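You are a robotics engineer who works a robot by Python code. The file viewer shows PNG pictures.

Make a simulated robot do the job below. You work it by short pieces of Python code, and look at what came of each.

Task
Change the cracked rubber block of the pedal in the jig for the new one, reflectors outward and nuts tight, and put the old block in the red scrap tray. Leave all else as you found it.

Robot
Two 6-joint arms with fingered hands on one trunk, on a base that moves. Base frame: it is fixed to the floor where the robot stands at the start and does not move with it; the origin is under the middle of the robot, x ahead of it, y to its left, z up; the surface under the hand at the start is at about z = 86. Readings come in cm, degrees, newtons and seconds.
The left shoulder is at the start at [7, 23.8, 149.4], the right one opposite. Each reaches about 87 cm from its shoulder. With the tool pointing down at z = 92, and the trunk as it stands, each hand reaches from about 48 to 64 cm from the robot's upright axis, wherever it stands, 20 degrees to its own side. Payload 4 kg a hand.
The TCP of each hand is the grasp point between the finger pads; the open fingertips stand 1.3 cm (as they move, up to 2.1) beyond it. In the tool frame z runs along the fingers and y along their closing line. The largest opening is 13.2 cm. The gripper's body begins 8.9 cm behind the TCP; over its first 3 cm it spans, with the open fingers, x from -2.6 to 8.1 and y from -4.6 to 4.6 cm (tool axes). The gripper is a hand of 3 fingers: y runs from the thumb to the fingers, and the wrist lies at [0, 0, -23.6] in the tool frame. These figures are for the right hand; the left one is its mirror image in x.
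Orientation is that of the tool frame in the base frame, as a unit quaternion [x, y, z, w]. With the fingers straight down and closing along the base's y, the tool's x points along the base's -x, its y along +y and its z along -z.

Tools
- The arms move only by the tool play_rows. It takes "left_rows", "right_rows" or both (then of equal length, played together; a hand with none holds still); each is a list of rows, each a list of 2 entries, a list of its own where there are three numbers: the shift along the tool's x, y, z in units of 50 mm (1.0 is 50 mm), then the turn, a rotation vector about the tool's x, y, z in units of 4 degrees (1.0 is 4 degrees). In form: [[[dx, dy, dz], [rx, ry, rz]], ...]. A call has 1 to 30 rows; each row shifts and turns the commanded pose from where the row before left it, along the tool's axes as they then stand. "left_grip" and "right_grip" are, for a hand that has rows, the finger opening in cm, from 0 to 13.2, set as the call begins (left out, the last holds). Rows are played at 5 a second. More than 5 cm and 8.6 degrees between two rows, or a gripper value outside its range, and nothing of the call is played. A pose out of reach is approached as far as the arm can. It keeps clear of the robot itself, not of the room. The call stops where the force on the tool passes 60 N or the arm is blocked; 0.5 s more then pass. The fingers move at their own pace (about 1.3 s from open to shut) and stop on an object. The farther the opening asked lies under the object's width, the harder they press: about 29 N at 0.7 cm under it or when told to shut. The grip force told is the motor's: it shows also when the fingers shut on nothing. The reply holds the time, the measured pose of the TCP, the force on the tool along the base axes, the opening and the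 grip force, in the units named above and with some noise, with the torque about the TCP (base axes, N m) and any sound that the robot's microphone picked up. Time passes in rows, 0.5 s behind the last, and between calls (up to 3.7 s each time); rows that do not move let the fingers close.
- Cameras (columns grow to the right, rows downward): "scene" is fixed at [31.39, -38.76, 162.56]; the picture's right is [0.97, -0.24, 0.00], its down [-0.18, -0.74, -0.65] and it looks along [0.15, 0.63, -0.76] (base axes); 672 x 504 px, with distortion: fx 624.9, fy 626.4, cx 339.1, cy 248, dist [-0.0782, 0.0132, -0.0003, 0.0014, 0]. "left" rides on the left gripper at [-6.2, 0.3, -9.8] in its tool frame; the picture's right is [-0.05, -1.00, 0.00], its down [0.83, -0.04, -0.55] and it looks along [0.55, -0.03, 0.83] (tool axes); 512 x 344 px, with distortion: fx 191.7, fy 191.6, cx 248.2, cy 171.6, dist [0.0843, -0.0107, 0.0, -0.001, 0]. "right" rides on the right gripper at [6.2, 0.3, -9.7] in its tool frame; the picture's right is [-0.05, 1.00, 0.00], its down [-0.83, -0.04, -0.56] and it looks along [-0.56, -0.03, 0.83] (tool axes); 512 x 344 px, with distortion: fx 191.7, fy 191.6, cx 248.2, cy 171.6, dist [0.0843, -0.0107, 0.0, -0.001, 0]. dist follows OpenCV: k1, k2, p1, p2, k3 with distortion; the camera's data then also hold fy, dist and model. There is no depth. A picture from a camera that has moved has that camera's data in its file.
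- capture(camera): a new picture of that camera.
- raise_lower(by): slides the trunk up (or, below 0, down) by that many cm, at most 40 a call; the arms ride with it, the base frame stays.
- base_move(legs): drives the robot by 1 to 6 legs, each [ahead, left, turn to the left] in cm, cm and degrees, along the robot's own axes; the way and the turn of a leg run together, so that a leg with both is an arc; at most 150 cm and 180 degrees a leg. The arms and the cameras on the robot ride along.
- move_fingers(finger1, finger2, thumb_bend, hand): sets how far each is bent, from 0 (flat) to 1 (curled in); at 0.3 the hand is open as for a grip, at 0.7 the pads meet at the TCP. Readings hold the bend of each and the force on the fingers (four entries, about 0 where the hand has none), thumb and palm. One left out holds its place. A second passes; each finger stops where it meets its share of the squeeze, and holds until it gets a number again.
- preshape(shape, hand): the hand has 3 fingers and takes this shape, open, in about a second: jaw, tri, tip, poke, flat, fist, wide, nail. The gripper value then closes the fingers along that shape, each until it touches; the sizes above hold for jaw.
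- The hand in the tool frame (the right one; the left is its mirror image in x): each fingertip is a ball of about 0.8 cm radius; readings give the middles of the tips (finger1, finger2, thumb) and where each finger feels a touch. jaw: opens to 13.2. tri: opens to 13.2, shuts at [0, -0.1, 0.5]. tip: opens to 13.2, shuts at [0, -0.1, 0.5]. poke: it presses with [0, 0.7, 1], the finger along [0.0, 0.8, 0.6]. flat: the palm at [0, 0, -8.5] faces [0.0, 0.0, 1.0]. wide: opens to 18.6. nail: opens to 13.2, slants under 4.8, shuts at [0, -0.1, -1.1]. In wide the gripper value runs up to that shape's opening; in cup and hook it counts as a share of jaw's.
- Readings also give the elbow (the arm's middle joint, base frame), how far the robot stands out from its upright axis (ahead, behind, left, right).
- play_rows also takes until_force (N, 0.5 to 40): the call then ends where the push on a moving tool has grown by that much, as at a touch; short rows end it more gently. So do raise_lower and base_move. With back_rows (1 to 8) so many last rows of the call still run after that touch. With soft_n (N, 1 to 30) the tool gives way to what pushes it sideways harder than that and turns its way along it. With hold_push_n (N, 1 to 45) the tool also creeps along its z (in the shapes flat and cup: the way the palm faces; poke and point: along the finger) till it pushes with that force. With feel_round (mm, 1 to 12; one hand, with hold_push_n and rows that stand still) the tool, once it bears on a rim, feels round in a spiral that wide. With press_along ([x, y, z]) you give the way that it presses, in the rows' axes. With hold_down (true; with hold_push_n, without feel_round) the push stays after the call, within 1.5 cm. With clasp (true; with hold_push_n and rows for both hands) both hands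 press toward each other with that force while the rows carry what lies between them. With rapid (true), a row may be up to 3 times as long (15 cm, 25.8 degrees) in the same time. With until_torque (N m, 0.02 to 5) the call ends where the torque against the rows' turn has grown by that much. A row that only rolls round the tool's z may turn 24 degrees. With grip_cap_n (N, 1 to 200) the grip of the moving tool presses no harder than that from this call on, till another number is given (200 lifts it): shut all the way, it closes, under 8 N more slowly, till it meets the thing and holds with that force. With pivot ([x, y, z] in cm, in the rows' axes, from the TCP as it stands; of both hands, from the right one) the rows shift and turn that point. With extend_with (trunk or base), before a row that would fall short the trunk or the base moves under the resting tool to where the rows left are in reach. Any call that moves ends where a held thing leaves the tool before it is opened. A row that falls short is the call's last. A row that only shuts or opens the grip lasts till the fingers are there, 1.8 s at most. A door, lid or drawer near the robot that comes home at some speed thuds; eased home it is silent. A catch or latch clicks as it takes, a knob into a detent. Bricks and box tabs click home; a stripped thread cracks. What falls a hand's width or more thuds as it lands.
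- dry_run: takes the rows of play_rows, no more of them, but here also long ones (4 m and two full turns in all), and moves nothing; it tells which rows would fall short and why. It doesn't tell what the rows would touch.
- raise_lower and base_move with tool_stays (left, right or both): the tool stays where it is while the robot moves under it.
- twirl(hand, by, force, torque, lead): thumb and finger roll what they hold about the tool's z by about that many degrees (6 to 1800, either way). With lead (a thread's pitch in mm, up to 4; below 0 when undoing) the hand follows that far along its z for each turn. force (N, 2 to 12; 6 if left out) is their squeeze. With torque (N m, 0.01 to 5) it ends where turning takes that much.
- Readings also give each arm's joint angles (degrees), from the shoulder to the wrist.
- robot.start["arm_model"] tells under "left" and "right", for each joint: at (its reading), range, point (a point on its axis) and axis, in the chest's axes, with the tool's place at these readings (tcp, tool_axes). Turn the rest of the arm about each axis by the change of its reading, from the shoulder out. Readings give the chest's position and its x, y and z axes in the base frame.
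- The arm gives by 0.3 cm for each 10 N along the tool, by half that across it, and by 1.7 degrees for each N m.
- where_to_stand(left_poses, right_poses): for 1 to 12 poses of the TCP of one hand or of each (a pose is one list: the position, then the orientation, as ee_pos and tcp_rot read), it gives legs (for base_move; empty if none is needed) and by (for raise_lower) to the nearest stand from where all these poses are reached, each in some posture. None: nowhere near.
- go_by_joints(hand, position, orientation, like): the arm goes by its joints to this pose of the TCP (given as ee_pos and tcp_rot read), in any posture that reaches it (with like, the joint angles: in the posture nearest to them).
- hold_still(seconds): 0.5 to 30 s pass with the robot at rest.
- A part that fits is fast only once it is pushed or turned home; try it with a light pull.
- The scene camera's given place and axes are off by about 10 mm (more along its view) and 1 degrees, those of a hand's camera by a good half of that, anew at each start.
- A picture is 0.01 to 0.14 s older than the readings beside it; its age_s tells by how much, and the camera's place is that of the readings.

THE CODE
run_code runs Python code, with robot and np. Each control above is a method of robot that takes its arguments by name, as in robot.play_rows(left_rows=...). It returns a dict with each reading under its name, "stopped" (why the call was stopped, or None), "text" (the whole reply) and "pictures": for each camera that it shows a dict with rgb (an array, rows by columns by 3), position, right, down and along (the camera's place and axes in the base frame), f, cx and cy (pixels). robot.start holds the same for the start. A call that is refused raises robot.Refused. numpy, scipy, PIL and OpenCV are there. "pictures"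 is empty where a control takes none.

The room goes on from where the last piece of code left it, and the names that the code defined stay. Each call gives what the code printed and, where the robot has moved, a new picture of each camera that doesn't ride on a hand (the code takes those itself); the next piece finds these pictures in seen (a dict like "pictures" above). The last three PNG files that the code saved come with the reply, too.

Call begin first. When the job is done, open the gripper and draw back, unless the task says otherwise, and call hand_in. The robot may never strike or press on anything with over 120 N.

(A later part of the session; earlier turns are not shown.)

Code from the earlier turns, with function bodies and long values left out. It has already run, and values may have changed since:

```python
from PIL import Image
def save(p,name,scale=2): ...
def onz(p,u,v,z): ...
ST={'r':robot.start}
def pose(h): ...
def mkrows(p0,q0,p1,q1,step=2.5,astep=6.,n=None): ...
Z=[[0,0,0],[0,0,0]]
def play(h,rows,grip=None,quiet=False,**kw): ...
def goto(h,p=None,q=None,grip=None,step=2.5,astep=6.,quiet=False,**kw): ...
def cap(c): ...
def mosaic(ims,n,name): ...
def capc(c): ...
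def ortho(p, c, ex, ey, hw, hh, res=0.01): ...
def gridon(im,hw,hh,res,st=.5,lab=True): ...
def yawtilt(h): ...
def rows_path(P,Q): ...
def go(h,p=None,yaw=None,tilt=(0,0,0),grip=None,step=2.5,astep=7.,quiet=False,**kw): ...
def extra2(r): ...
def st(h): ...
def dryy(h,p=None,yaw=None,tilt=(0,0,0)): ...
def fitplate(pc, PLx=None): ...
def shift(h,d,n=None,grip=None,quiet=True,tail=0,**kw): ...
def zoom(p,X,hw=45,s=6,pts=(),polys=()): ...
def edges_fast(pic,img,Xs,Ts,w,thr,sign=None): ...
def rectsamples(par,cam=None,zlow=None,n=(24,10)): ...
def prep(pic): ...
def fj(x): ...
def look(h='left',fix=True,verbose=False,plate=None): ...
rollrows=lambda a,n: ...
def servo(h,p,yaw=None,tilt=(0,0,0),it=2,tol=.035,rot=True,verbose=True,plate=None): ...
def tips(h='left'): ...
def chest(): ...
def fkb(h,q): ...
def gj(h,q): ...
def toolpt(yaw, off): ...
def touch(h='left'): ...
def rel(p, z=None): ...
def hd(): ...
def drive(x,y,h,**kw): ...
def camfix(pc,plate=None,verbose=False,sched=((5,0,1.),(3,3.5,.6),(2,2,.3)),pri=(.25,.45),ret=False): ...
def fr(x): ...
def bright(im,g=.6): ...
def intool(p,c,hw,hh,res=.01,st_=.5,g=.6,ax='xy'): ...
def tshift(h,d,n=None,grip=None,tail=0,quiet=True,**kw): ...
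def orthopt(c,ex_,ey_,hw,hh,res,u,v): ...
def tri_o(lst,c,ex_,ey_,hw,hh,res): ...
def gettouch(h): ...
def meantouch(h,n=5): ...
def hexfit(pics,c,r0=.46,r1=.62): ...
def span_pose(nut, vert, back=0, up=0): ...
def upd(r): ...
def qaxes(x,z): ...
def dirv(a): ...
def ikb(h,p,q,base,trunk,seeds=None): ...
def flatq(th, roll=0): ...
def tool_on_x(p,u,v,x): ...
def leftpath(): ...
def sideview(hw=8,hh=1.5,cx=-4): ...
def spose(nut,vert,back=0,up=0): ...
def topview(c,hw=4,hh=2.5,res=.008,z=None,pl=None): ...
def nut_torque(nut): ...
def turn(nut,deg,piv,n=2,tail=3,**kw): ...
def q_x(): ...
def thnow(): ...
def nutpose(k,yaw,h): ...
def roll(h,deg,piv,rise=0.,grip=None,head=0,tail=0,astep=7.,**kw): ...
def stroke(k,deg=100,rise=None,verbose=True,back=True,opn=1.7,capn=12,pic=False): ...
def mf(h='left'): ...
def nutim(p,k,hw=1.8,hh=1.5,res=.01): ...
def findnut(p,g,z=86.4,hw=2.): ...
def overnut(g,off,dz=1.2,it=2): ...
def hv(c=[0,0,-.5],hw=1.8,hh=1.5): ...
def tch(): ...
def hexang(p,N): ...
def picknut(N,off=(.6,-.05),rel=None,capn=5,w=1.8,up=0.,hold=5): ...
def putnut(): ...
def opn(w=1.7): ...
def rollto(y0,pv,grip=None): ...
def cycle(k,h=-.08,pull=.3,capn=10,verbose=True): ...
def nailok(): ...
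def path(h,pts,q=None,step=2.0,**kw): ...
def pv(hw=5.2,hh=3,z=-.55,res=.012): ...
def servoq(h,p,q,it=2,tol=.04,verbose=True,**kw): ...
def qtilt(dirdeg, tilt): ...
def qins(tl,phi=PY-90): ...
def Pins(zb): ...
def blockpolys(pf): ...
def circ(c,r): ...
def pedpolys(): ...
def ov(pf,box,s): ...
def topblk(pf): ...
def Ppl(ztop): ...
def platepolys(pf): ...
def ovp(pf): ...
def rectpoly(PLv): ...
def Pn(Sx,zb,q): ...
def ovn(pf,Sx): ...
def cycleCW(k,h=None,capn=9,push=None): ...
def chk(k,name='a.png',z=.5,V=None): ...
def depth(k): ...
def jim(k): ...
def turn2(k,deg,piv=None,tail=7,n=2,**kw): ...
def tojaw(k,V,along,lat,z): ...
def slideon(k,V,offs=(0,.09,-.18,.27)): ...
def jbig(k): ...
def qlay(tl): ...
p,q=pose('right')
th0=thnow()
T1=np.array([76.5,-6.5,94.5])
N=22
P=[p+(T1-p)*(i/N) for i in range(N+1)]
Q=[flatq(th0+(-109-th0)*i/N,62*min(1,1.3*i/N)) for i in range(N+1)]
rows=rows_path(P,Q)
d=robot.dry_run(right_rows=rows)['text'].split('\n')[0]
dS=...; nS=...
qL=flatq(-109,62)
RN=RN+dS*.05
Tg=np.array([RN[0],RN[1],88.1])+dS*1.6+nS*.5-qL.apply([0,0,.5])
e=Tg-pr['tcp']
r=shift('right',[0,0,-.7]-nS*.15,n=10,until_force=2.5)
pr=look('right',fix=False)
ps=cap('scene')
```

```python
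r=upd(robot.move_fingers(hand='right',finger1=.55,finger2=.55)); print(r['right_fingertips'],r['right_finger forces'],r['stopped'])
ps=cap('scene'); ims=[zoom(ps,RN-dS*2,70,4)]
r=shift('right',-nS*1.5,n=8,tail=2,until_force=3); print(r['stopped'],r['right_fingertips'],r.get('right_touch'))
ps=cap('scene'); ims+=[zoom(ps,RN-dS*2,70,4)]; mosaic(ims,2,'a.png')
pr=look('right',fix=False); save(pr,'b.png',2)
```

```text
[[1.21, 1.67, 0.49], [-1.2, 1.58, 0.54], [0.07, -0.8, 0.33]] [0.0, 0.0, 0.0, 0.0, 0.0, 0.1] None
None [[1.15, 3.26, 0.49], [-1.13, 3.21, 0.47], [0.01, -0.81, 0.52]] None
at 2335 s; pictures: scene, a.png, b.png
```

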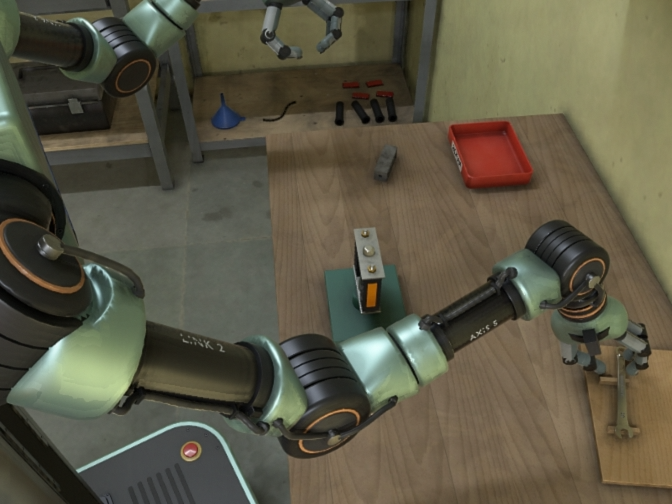

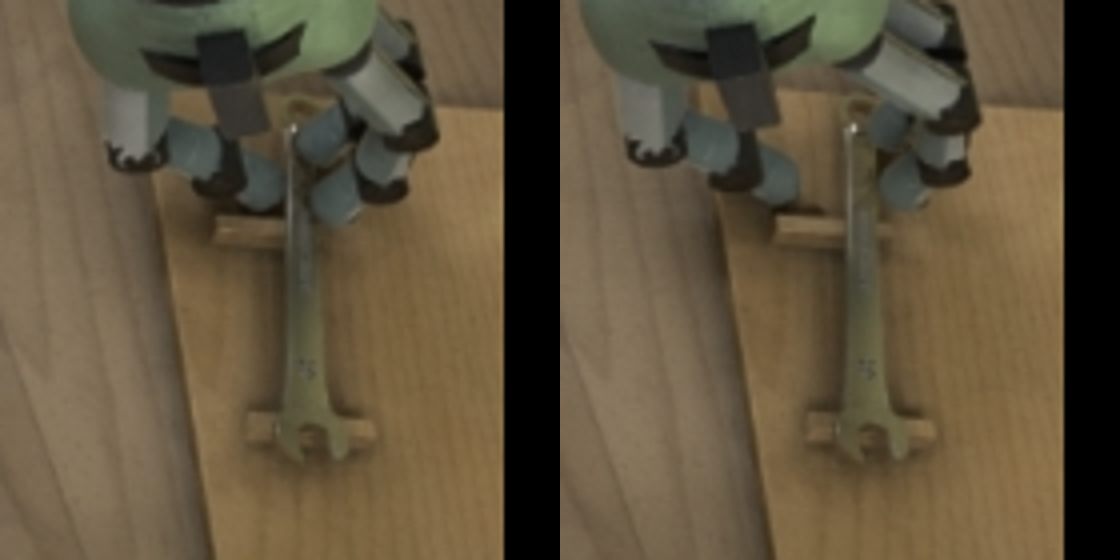

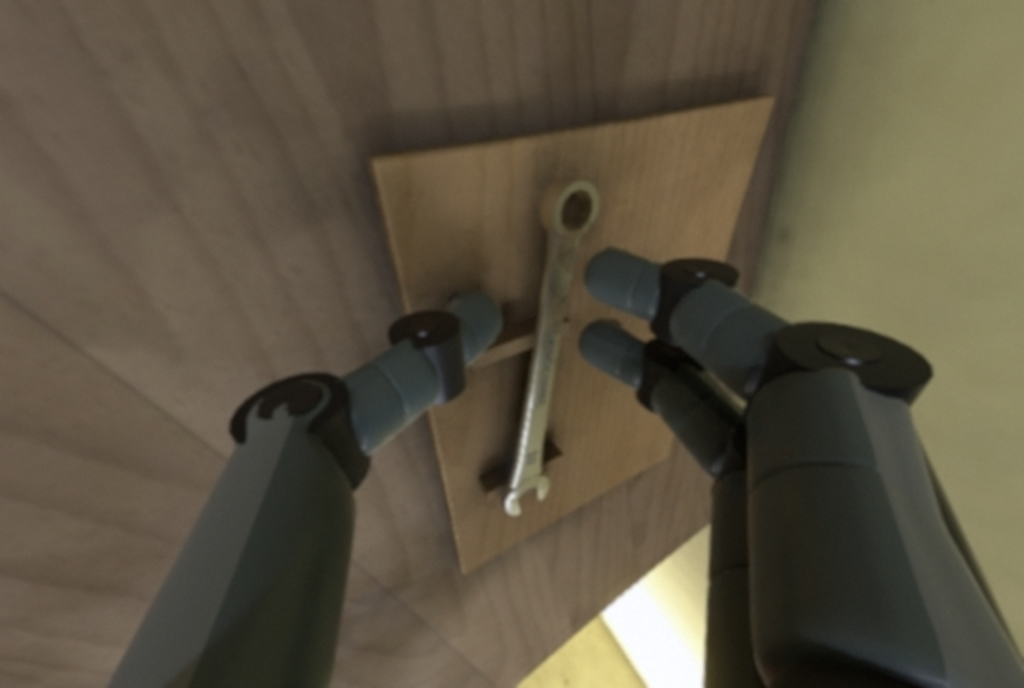

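```python
r=shift('right',[0,0,4],n=5,until_force=3); print(r['stopped'])
shift('right',[-6,3,8],n=6,tail=1)
ps=cap('scene'); Image.fromarray(gridon(bright(ortho(ps,[76,-11,88],[1,0,0],[0,1,0],7,10,.025),.8),7,10,.025,st=1)).save('a.png')
p0=robot.start['pictures']['scene']; Image.fromarray(gridon(bright(ortho(p0,[76,-11,88],[1,0,0],[0,1,0],7,10,.025),.8),7,10,.025,st=1)).save('b.png')
```

```text
None
at 2339 s; pictures: scene, a.png, b.png
```

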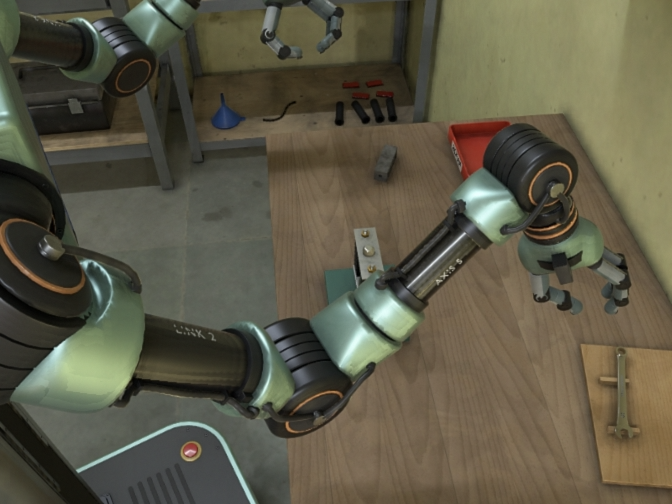

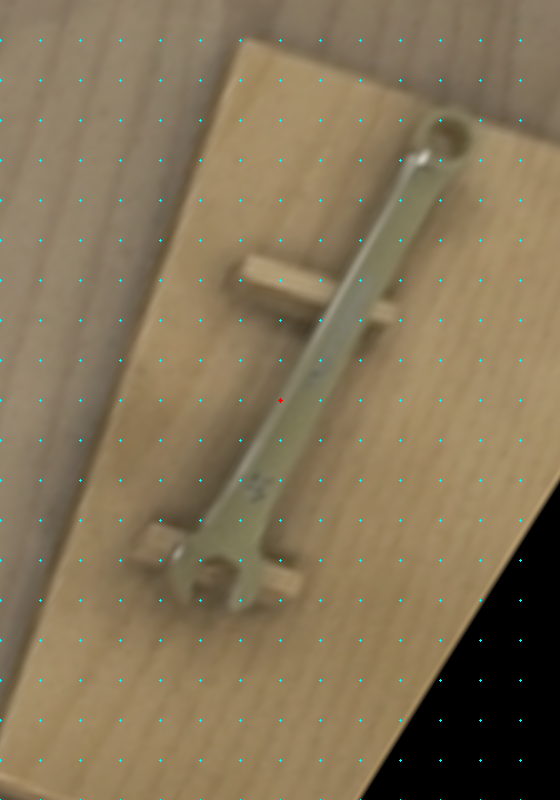

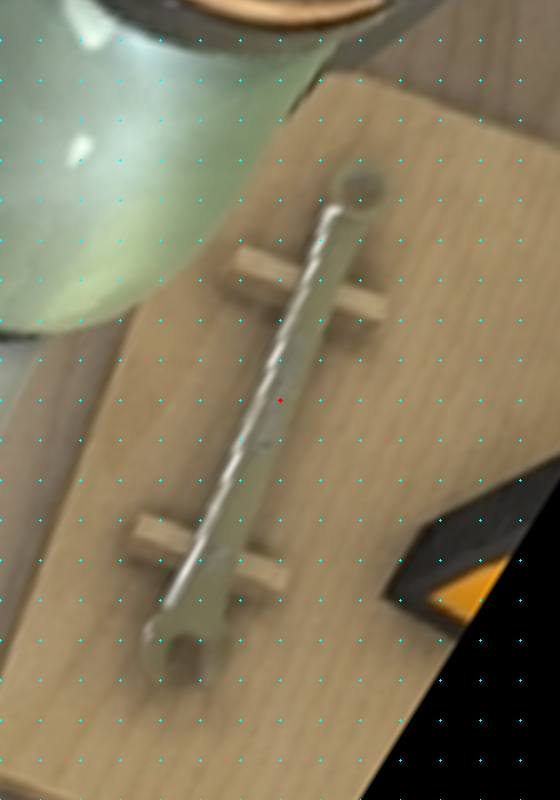

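```python
r=upd(robot.preshape(shape='jaw',hand='right'))
r=goto('right',np.array([58.,-14.,108.]),flatq(-100,40),grip=6,quiet=True); print(r['stopped'],pose('right')[0],r['right_joint angles'])
r=upd(robot.preshape(shape='jaw',hand='left'))
r=drive(2,17,0); print(pose('left')[0],pose('right')[0])
ps=cap('scene')
for uv in [(450,124),(510,122),(532,176),(467,181),(388,148),(381,172)]: print(onz(ps,uv[0],uv[1],88.6 if uv[0]>400 else 88.15))
dryy('left',[57,39,99],None)
print(robot.dry_run(left_rows=mkrows(*pose('left'),np.array([57,38.5,95.]),qtilt(60,20),5,10))['text'].split('\n')[0])
```

```text
None [ 57.96 -13.95 108.15] [1.0, 38.2, 0.0, 141.9, 7.3, -99.2, 45.9]
base [1.79, 16.88, -0.1] None [63.4, 26.8, 45.1, 51.3]
[ 56.88  39.05 108.49] [ 50.14 -20.95 107.98]
[73.77 47.44 88.6 ]
[85.14 45.42 88.6 ]
[82.73 30.65 88.6 ]
[71.18 32.1  88.6 ]
[60.6  44.04 88.15]
[57.58 38.18 88.15]
left hand would fall short: row 2, 4, 6, 10, 11, 12, 13, 14, 15 (row 2: joint 5 at its end (1 is at the shoulder); short by 0.5 cm and 4.0 degrees; the last pose is in reach with the trunk moved by 10.0 cm; with extend_with the robot looks for a place from which the rows are in reach)
left hand would fall short: row 1, 2, 3, 4, 5, 6, 7, 8 (row 1: joint 5 at its end (1 is at the shoulder); short by 0.8 cm and 6.0 degrees; no clear posture reaches the last pose from here; it does with the base -10.0 cm ahead and 0.0 to the left; it does with the tool turned by [-14.0, -3.0, -4.0] degrees about the base axes; with extend_with the robot looks for a place from which the rows are in reach)
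at 2346 s; pictures: scene
```

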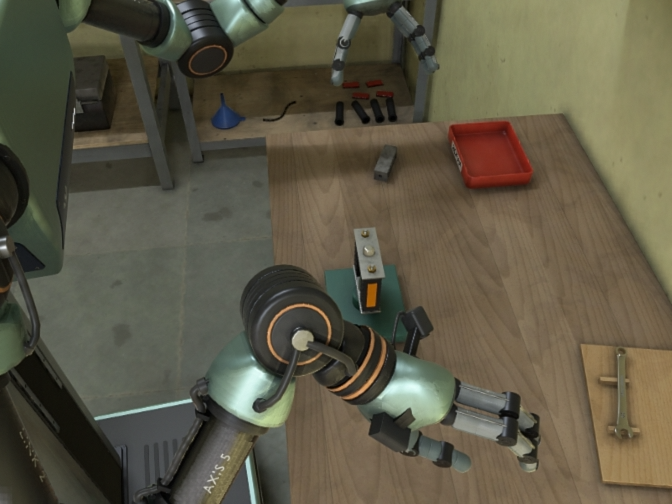

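```python
r=upd(robot.raise_lower(by=10)); print(r['chest position'])
OB=np.array([59.1,41.1,87.1]); qG=qtilt(62,20)
p,q=pose('left'); T1=OB+[-1,-2,8]
rows=mkrows(p,q,np.array([58,39,104.]),qtilt(75,-15),2.5,5)+mkrows(np.array([58,39,104.]),qtilt(75,-15),T1,qG,2.,5)
d=robot.dry_run(left_rows=rows+mkrows(T1,qG,OB+[0,0,.6],qG))['text'].split('\n')[0]; print(len(rows),d)
if 'every row' in d:
    r=play('left',rows+[Z],5.0,quiet=True); st('left')
    pl=look('left',fix=False); save(pl,'a.png',2)
    Image.fromarray(gridon(bright(ortho(pl,[OB[0],OB[1],88.2],dirv(62),dirv(152),5,2.5,.01),.7),5,2.5,.01,st=1)).save('b.png')
```

```text
[2.17, 16.88, 139.98]
15 left hand would fall short: row 1, 2, 3, 4, 5, 6, 7, 8, 10, 12 (row 1: joint 5 at its end (1 is at the shoulder); short by 0.9 cm and 3.0 degrees; another posture of the arm reaches the last pose; with extend_with the robot looks for a place from which the rows are in reach)
at 2348 s; pictures: scene
```

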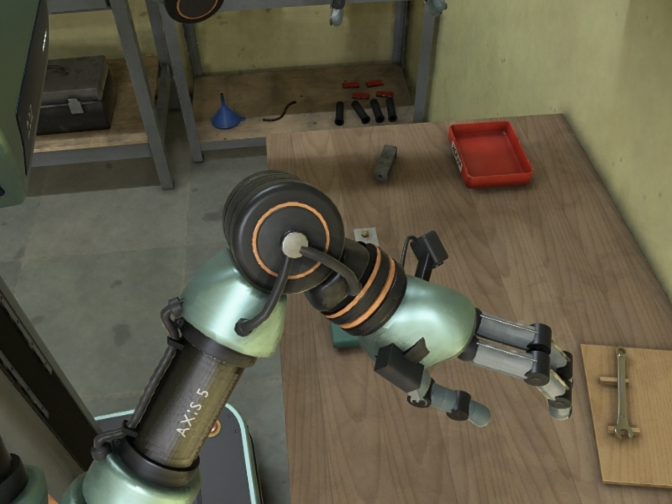

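```python
print(ST['r']['left_joint angles'],pose('left')[0],yawtilt('left'))
p,q=pose('left'); best=None
for W1 in [(60,38,99),(62,36,99),(63,38,100)]:
    W1=np.array(W1,float); T1=OB+[-.5,-1,6.5]
    rows=mkrows(p,q,W1,q,2.5,5)+mkrows(W1,q,T1,qG,2.,5)
    d=robot.dry_run(left_rows=rows+mkrows(T1,qG,OB+[0,0,.6],qG))['text'].split('\n')[0]; print(len(rows),d[:160])
    if 'every row' in d: best=rows; break
if best:
    r=play('left',best+[Z],5.0,quiet=True); st('left'); print(r['left_joint angles'])
    pl=look('left',fix=False); save(pl,'a.png',2)
    Image.fromarray(gridon(bright(ortho(pl,[OB[0],OB[1],88.2],dirv(62),dirv(152),5,2.5,.01),.7),5,2.5,.01,st=1)).save('b.png')
```

```text
[38.5, 24.6, 0.0, 87.2, 75.2, -115.0, 26.1] [ 57.01  39.03 118.42] (np.float64(-90.08780960658788), array([-45.18,  -0.38,  -0.  ]))
23 every row is in reach
left t 2353.3 pos [58.4, 40.09, 93.7] yaw -117.8 tilt [17.  -8.8] F [-0.3, 0.1, -0.2] T [-0.01, -0.01, -0.01] w 5.06 g 0.1 
[21.9, -10.4, 0.0, 81.2, -27.3, -94.4, -28.7]
at 2353 s; pictures: scene, a.png, b.png
```

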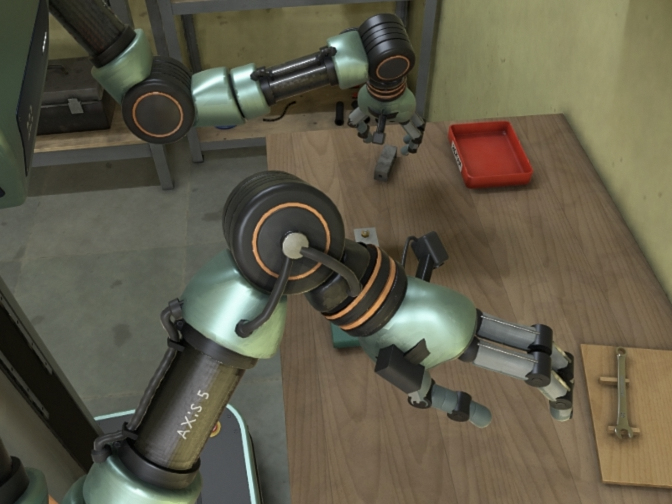

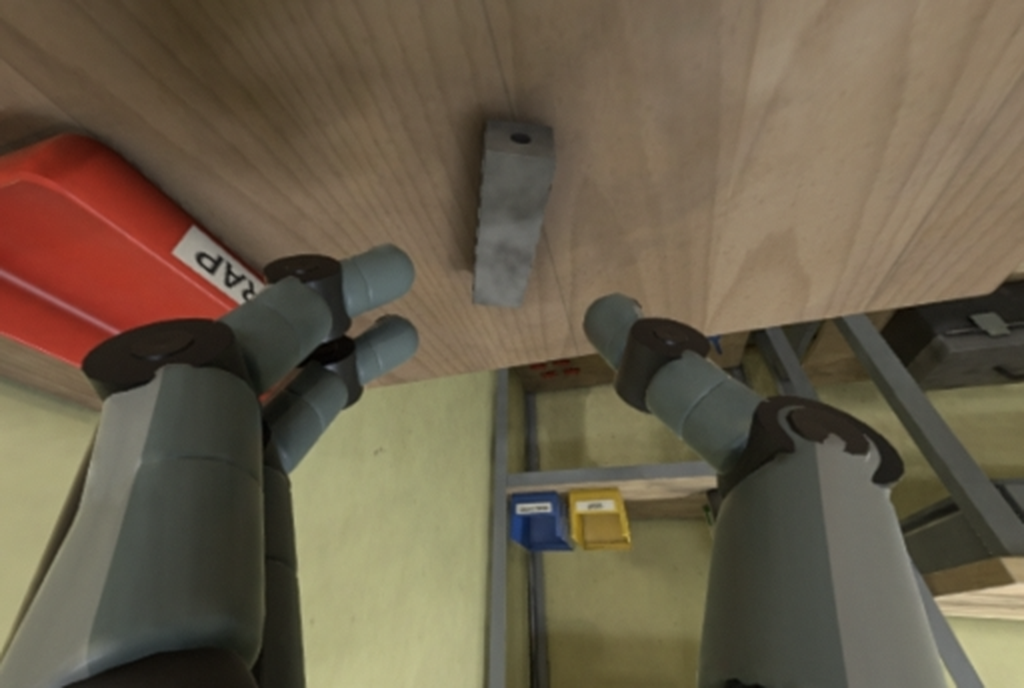

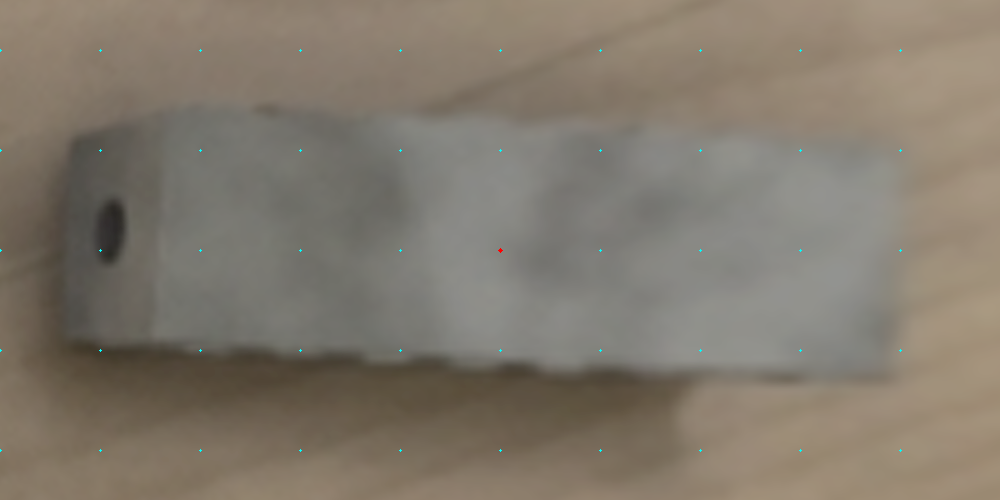

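```python
OB=np.array([59.1,41.1,87.4])+dirv(62)*.28+dirv(152)*.05; qG=qtilt(59,20); Tg=OB-qG.apply([0,-.05,.5])
play('left',mkrows(pl['tcp'],pl['q'],Tg+[0,0,2.2],qG,1.5)+[Z],4.4,quiet=True)
pl=look('left',fix=False); r=play('left',mkrows(pl['tcp'],pl['q'],Tg,qG,.4)+[Z],quiet=True,until_force=3); print(r['stopped'])
r=play('left',[Z]*8,0,quiet=True,grip_cap_n=14); tch()
r=shift('left',[0,0,5],n=5,tail=1); tch()
TC=np.array([78.0,38.8,88.4]); qT=qtilt(20,26)
p,q=pose('left'); print(robot.dry_run(left_rows=mkrows(p,q,TC+[0,0,5],qT,2.5,6)+mkrows(TC+[0,0,5],qT,TC-[0,0,.8],qT,2))['text'].split('\n')[0])
pl=look('left',fix=False); save(pl,'a.png',2)
```

```text
None
   t 2359 w 2.04 ff [ 6.1  6.8 12.4] touch [[-1.22, 1.21, 0.48], [1.05, 1.17, 0.51], [-0.03, -1.03, 0.36]] F [ 0.42 -0.16  1.13] z 87.87 
   t 2360 w 2.04 ff [ 5.6  6.7 12.3] touch [[-1.23, 1.27, 0.48], [1.07, 1.22, 0.45], [-0.05, -1.11, 0.39]] F [ 0.3 -0.8 -0.7] z 92.89 
left hand would fall short: row 8, 9, 10, 11 (row 8: the arm is stretched; short by 1.0 cm and 2.0 degrees; the last pose is in reach with the trunk moved by -10.0 cm; with extend_with the robot looks for a place from which the rows are in reach)
at 2360 s; pictures: scene, a.png
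```

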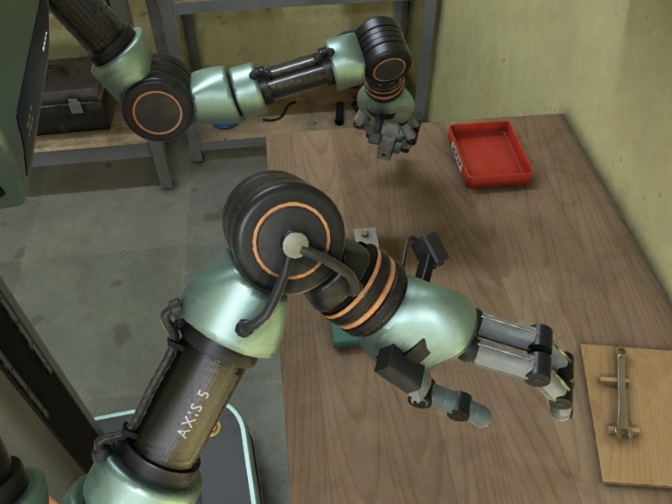

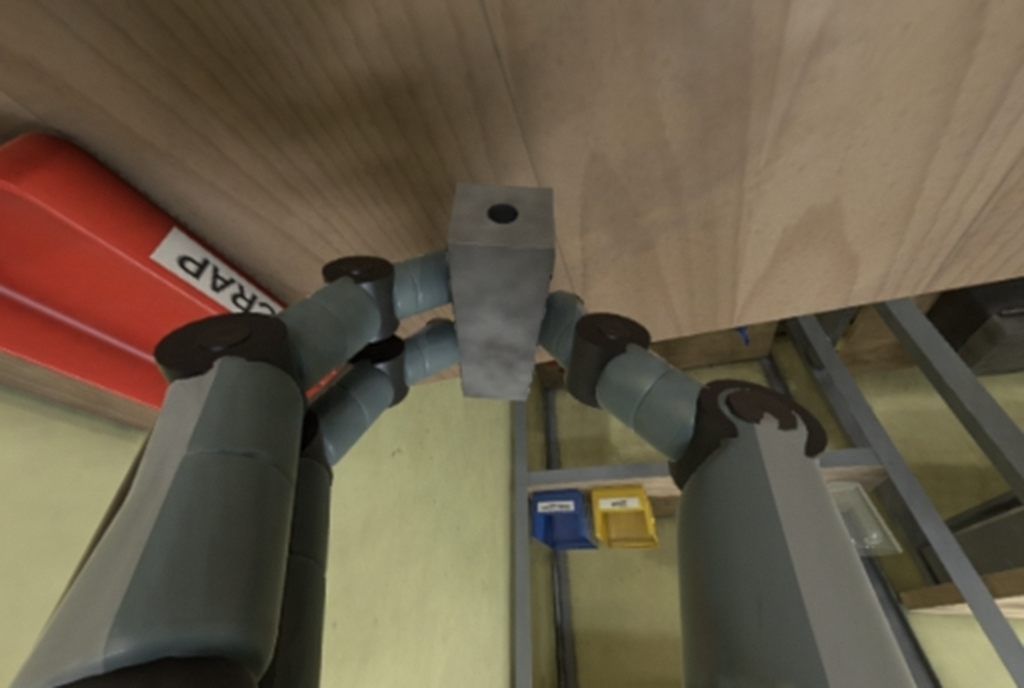

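```python
goto('left',np.array([73.,39.,94.]),qT,quiet=True,step=2,astep=5); tch()
r=upd(robot.raise_lower(by=-10,tool_stays='left')); print(r['stopped'],r['chest position'],pose('left')[0],pose('right')[0]); tch()
p,q=pose('left'); rows=mkrows(p,q,TC+[0,0,4.5],qT,1.5,5)
d=robot.dry_run(left_rows=rows+mkrows(TC+[0,0,4.5],qT,TC-[0,0,.8],qT,2))['text'].split('\n')[0]; print(d)
if 'every row' in d:
    play('left',rows+[Z],quiet=True); tch()
    pl=look('left',fix=False); save(pl,'a.png',2)
    Image.fromarray(gridon(bright(ortho(pl,[TC[0],TC[1],88.6],[1,0,0],[0,1,0],10,10,.025),.8),10,10,.025,st=1)).save('b.png'); print(pl['tcp'])
```

```text
t 2362 w 2.06 ff [ 5.3  7.2 12.8] touch [[-1.25, 1.32, 0.39], [1.11, 1.16, 0.53], [-0.01, -1.1, 0.32]] F [ 0.7  0.2 -1. ] z 93.87 
None [2.05, 16.63, 130.12] [73.05 39.01 93.96] [ 50.05 -20.91 107.89]
   t 2364 w 1.90 ff [ 4.9  7.1 11.8] touch [[-1.18, 1.2, 0.46], [1.14, 1.11, 0.49], [-0.02, -1.23, 0.48]] F [-0.2  0.4 -0.2] z 93.96 
every row is in reach
   t 2365 w 1.97 ff [ 5.3  7.5 12.8] touch [[-1.2, 1.28, 0.35], [1.1, 1.21, 0.53], [0.0, -1.27, 0.4]] F [-0.5  0.7 -1. ] z 92.81 
[77.97 38.61 92.77]
at 2365 s; pictures: scene, a.png, b.png
```

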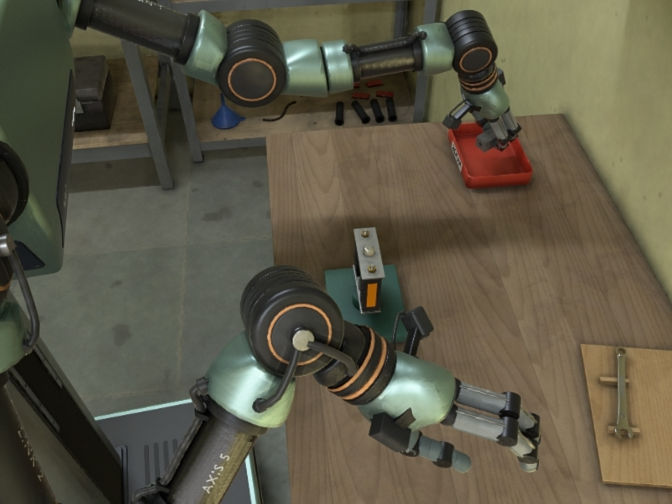

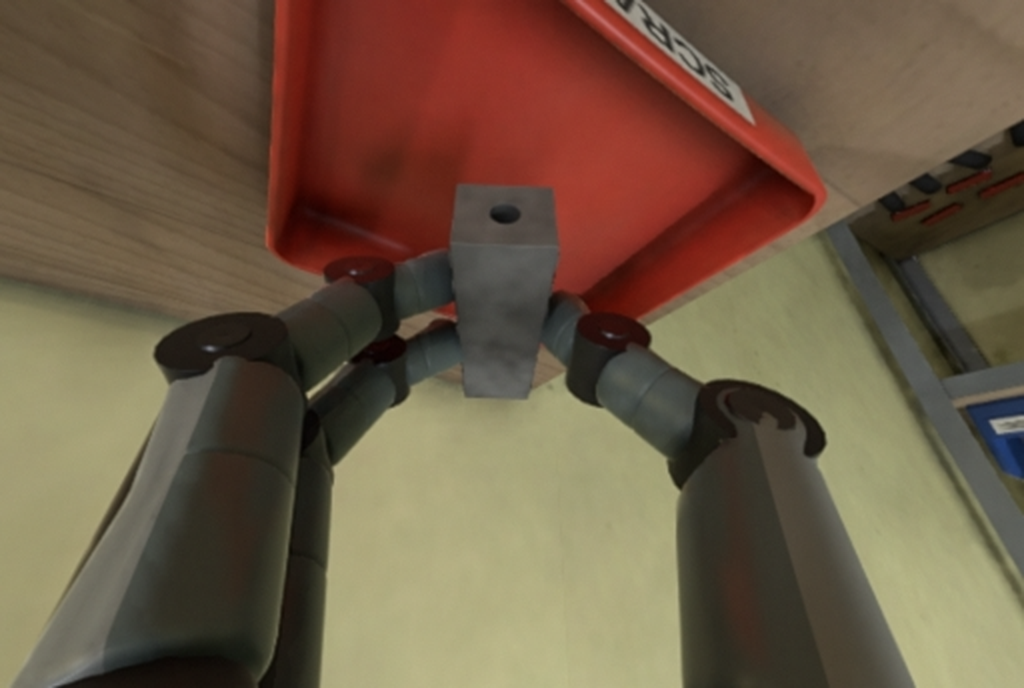

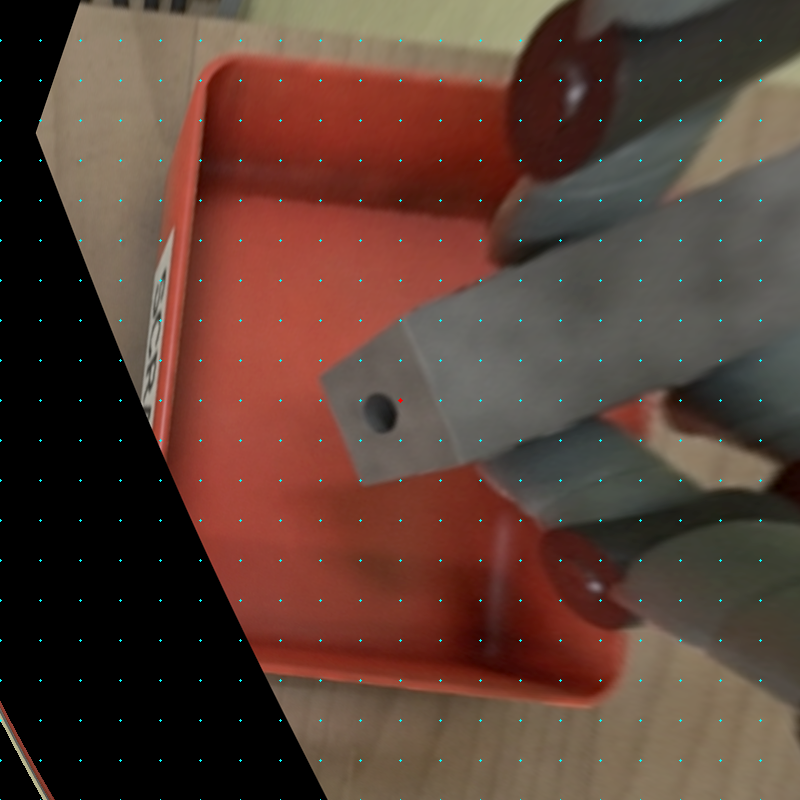

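```python
r=robot.hold_still(seconds=0.5)
print(r['text'])
import inspect
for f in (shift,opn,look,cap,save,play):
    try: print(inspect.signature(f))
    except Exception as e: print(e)
pl=look('left',fix=False)
ps=cap('scene')
save(ps,'s.png',2)
```

```text
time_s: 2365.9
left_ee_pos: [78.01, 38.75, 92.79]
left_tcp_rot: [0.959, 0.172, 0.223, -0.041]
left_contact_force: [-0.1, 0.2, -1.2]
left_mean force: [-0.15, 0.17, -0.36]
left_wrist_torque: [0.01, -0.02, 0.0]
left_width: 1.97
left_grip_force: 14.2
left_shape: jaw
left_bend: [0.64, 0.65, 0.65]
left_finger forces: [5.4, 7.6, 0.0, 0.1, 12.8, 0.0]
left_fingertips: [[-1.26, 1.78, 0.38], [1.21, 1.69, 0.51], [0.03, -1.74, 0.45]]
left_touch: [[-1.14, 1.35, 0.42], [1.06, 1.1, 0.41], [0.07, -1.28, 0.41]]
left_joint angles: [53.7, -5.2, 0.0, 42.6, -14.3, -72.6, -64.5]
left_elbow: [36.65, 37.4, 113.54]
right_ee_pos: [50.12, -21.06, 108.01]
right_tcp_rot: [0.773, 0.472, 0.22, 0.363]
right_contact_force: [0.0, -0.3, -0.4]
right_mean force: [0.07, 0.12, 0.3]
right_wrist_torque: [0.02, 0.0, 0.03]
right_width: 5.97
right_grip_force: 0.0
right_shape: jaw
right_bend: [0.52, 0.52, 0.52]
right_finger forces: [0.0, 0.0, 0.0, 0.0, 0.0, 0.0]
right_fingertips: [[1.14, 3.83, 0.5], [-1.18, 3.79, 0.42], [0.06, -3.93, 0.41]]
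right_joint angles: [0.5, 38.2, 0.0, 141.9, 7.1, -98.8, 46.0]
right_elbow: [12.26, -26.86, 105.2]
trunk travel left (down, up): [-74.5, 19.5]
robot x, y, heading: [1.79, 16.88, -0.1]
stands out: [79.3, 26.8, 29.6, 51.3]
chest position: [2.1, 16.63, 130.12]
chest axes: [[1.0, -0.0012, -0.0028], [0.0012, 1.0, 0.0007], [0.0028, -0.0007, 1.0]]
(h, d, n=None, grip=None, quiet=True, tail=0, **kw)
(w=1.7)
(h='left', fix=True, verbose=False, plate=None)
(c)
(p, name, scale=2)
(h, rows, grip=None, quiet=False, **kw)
at 2366 s; pictures: scene, s.png
```

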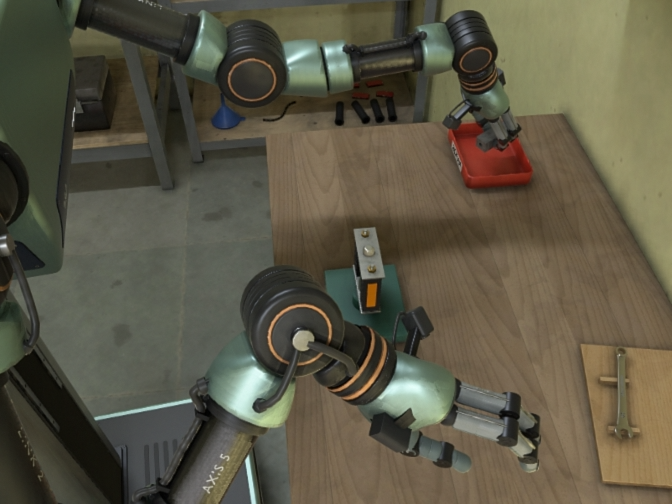

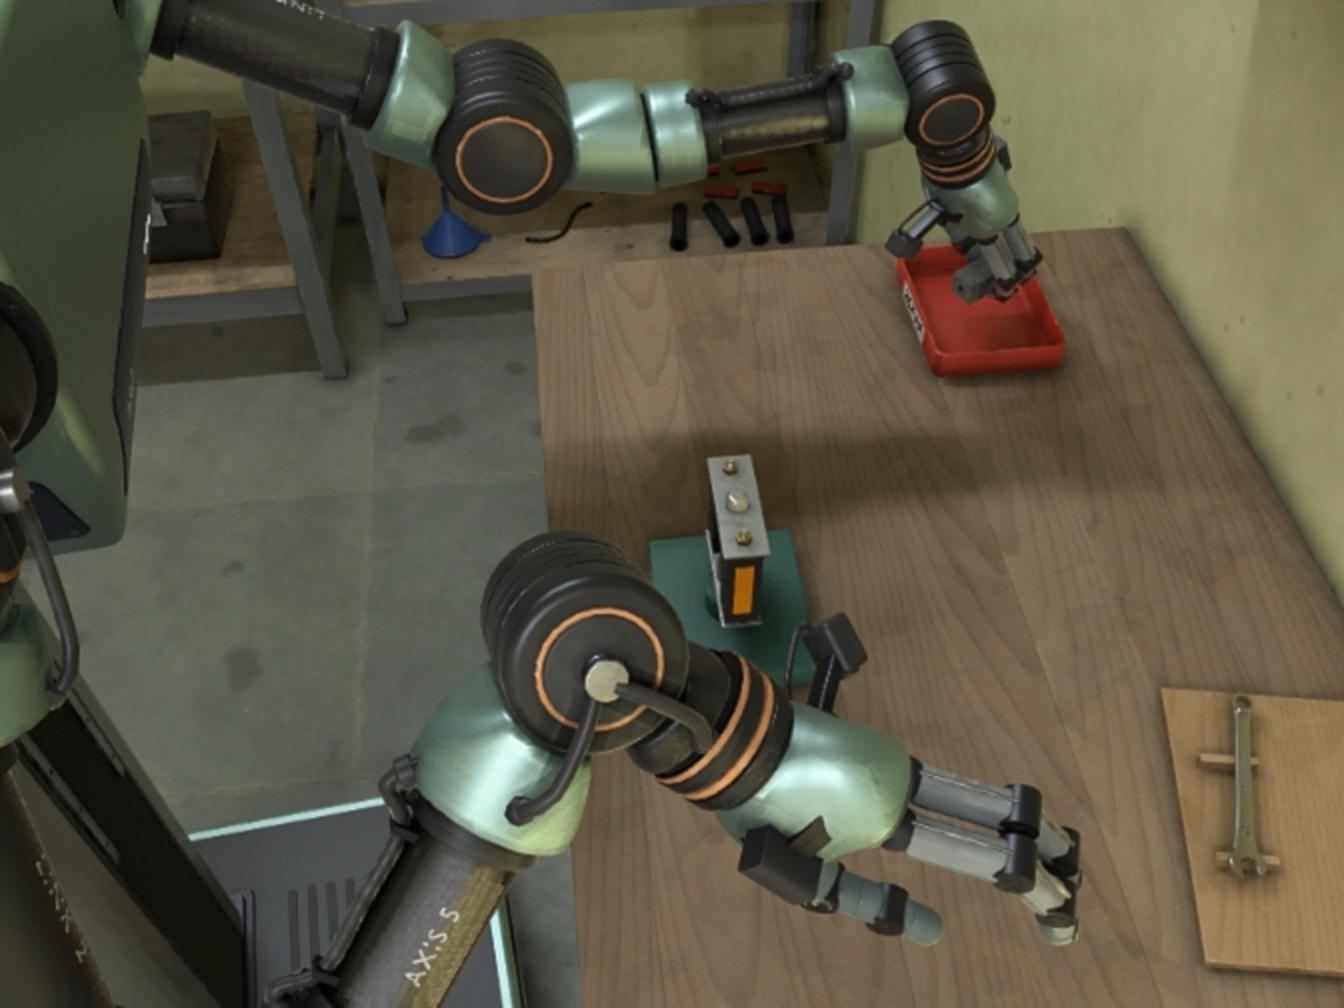

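```python
r=shift('left',[0,0,-5.2],n=20,until_force=2.5)
print(ST['r']['text'][:600]); print(ST['r']['stopped'])
pl=cap('left'); save(pl,'l.png',2)
ps=cap('scene')
from PIL import Image
Image.fromarray(ps['rgb'][80:220,420:560]).resize((840,840),Image.LANCZOS).save('z.png')
```

```text
time_s: 2370.3
left_ee_pos: [78.07, 38.87, 88.39]
left_tcp_rot: [0.959, 0.173, 0.221, -0.043]
left_contact_force: [0.7, 0.8, 1.4]
left_wrist_torque: [0.02, 0.09, -0.04]
left_width: 1.97
left_grip_force: 14.1
left_shape: jaw
left_bend: [0.64, 0.65, 0.64]
left_finger forces: [5.2, 7.8, 0.1, 0.0, 13.3, 0.0]
left_fingertips: [[-1.13, 1.84, 0.42], [1.21, 1.69, 0.51], [0.03, -1.74, 0.45]]
left_touch: [[-1.22, 1.16, 0.55], [1.06, 1.17, 0.38], [0.1, -1.2, 0.48]]
left_joint angles: [55.7, -5.0, 0.0, 30.9, -14.9, -63.3, -62.0]
left_elbow: [36.97, 37.56, 114.66]
right_ee_pos: [50.13, -21.05, 107.98]
righ
stopped in row 19 (left hand): the force on the tool changed by as much as was asked; the commanded pose now lies on the row's line, as far along as the tool got
at 2370 s; pictures: scene, l.png, z.png
```

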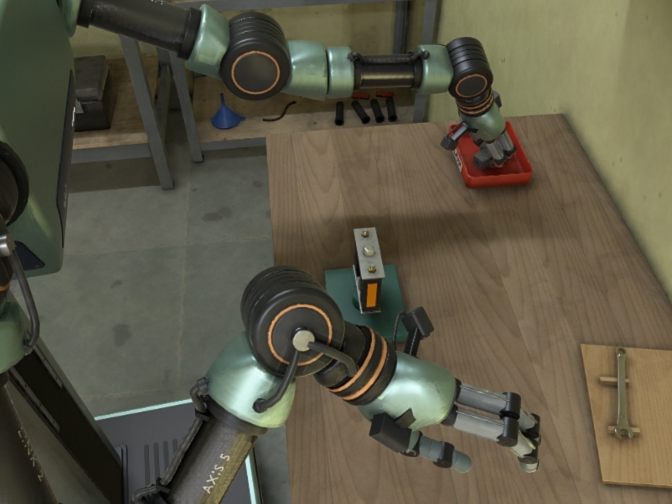

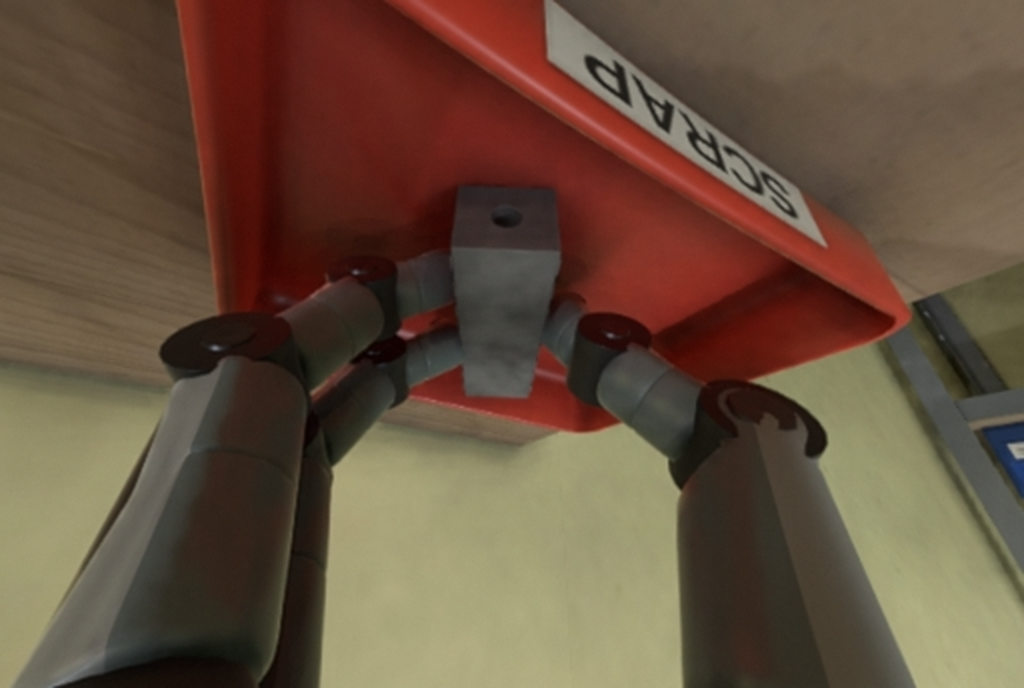

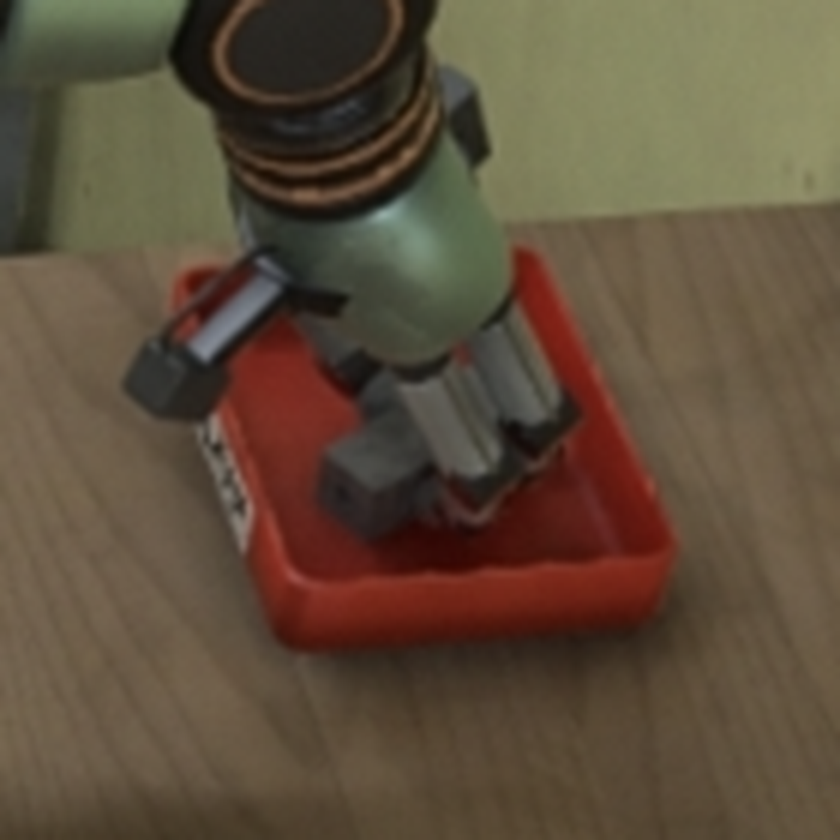

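```python
opn(3.8)
print(ST['r']['text'][:420])
r=shift('left',[0,0,7],n=12,until_force=6)
print(ST['r']['text'][:420]); print(ST['r']['stopped'])
print([l for l in ST['r']['text'].split('\n') if 'sound' in l.lower()])
pl=cap('left'); save(pl,'l.png',2)
ps=cap('scene')
Image.fromarray(ps['rgb'][80:220,420:560]).resize((840,840),Image.LANCZOS).save('z.png')
```

```text
time_s: 2371.9
left_ee_pos: [78.03, 38.88, 88.36]
left_tcp_rot: [0.959, 0.173, 0.222, -0.042]
left_contact_force: [-1.0, 0.3, 2.4]
left_mean force: [0.18, 0.56, 1.39]
left_wrist_torque: [-0.05, 0.0, -0.03]
left_width: 4.09
left_grip_force: 0.1
left_shape: jaw
left_bend: [0.57, 0.59, 0.58]
left_finger forces: [2.4, 0.1, 0.0, 0.0, 0.0, 0.0]
left_fingertips: [[-1.22, 3.02, 0.45], [1.17, 2.67, 0.45], [0.06, -2.89, 0.39]]
time_s: 2375.1
left_ee_pos: [78.07, 38.8, 95.34]
left_tcp_rot: [0.959, 0.172, 0.222, -0.042]
left_contact_force: [-0.5, 0.8, -0.4]
left_wrist_torque: [-0.03, 0.0, 0.0]
left_width: 3.91
left_grip_force: 0.0
left_shape: jaw
left_bend: [0.58, 0.59, 0.58]
left_finger forces: [0.0, 0.0, 0.0, 0.0, 0.0, 0.0]
left_fingertips: [[-1.13, 2.66, 0.47], [1.17, 2.67, 0.45], [0.06, -2.89, 0.39]]
left_joint angles: [54.6, -5.4, 0.0, 
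None
[]
at 2375 s; pictures: scene, l.png, z.png
```

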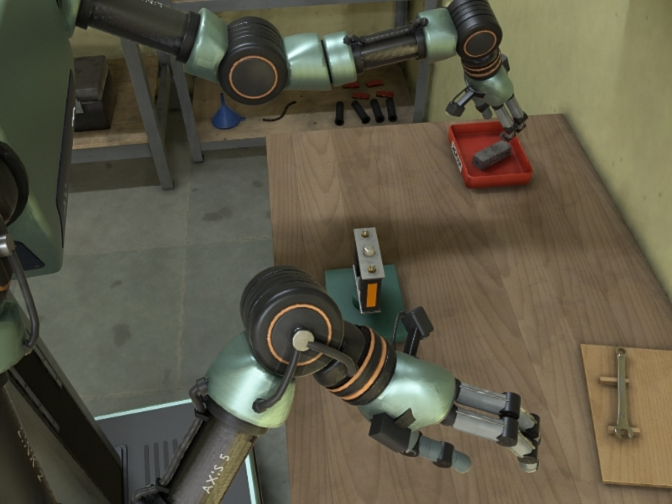

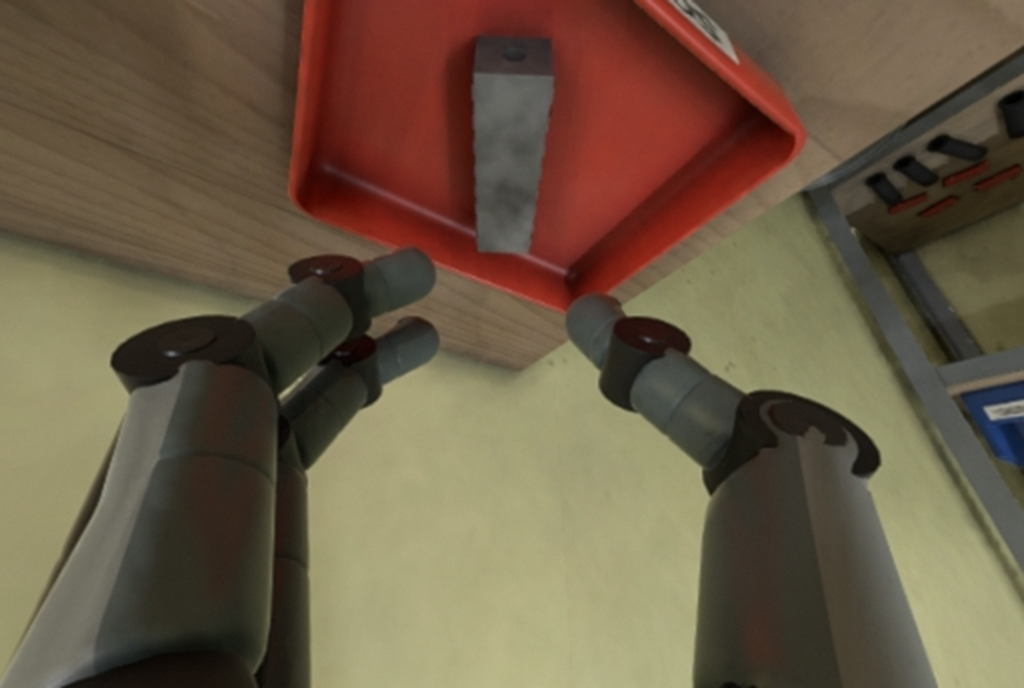

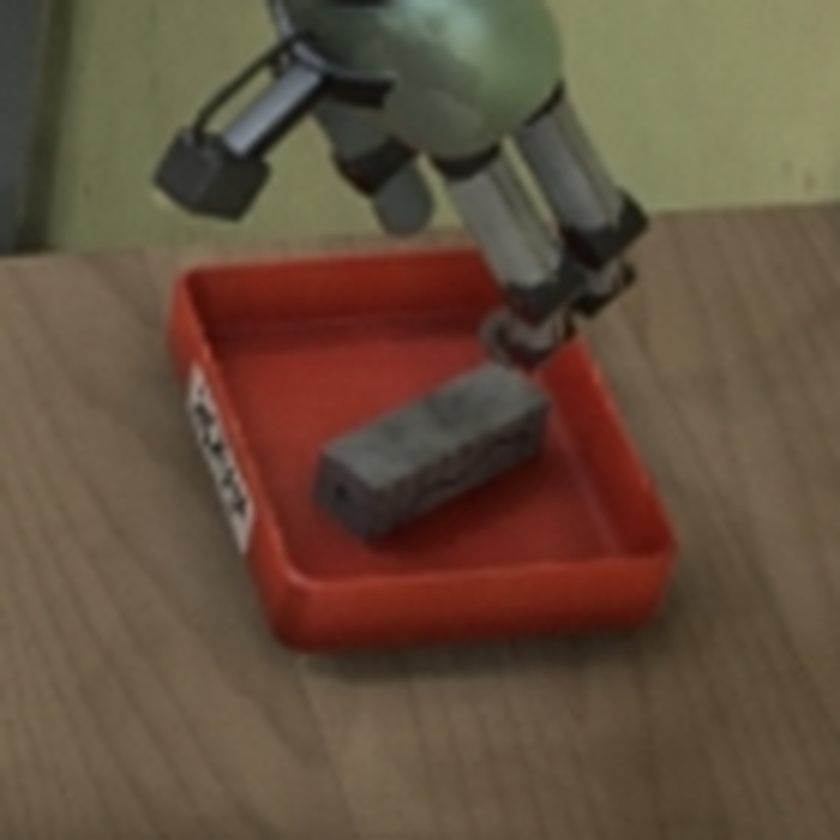

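```python
r=robot.raise_lower(by=15); upd(r)
print(r['stopped'], r['left_ee_pos'], r['right_ee_pos'])
ps=cap('scene')
s0=robot.start['pictures']['scene']['rgb']
Image.fromarray(np.hstack([s0,ps['rgb']])).save('cmp.png')
a=Image.fromarray(s0[200:340,300:440]).resize((700,700),Image.LANCZOS)
b=Image.fromarray(ps['rgb'][200:340,300:440]).resize((700,700),Image.LANCZOS)
Image.fromarray(np.hstack([np.array(a),np.array(b)])).save('z.png')
```

```text
None [78.06, 38.89, 110.25] [50.08, -20.93, 122.87]
at 2377 s; pictures: scene, cmp.png, z.png
```

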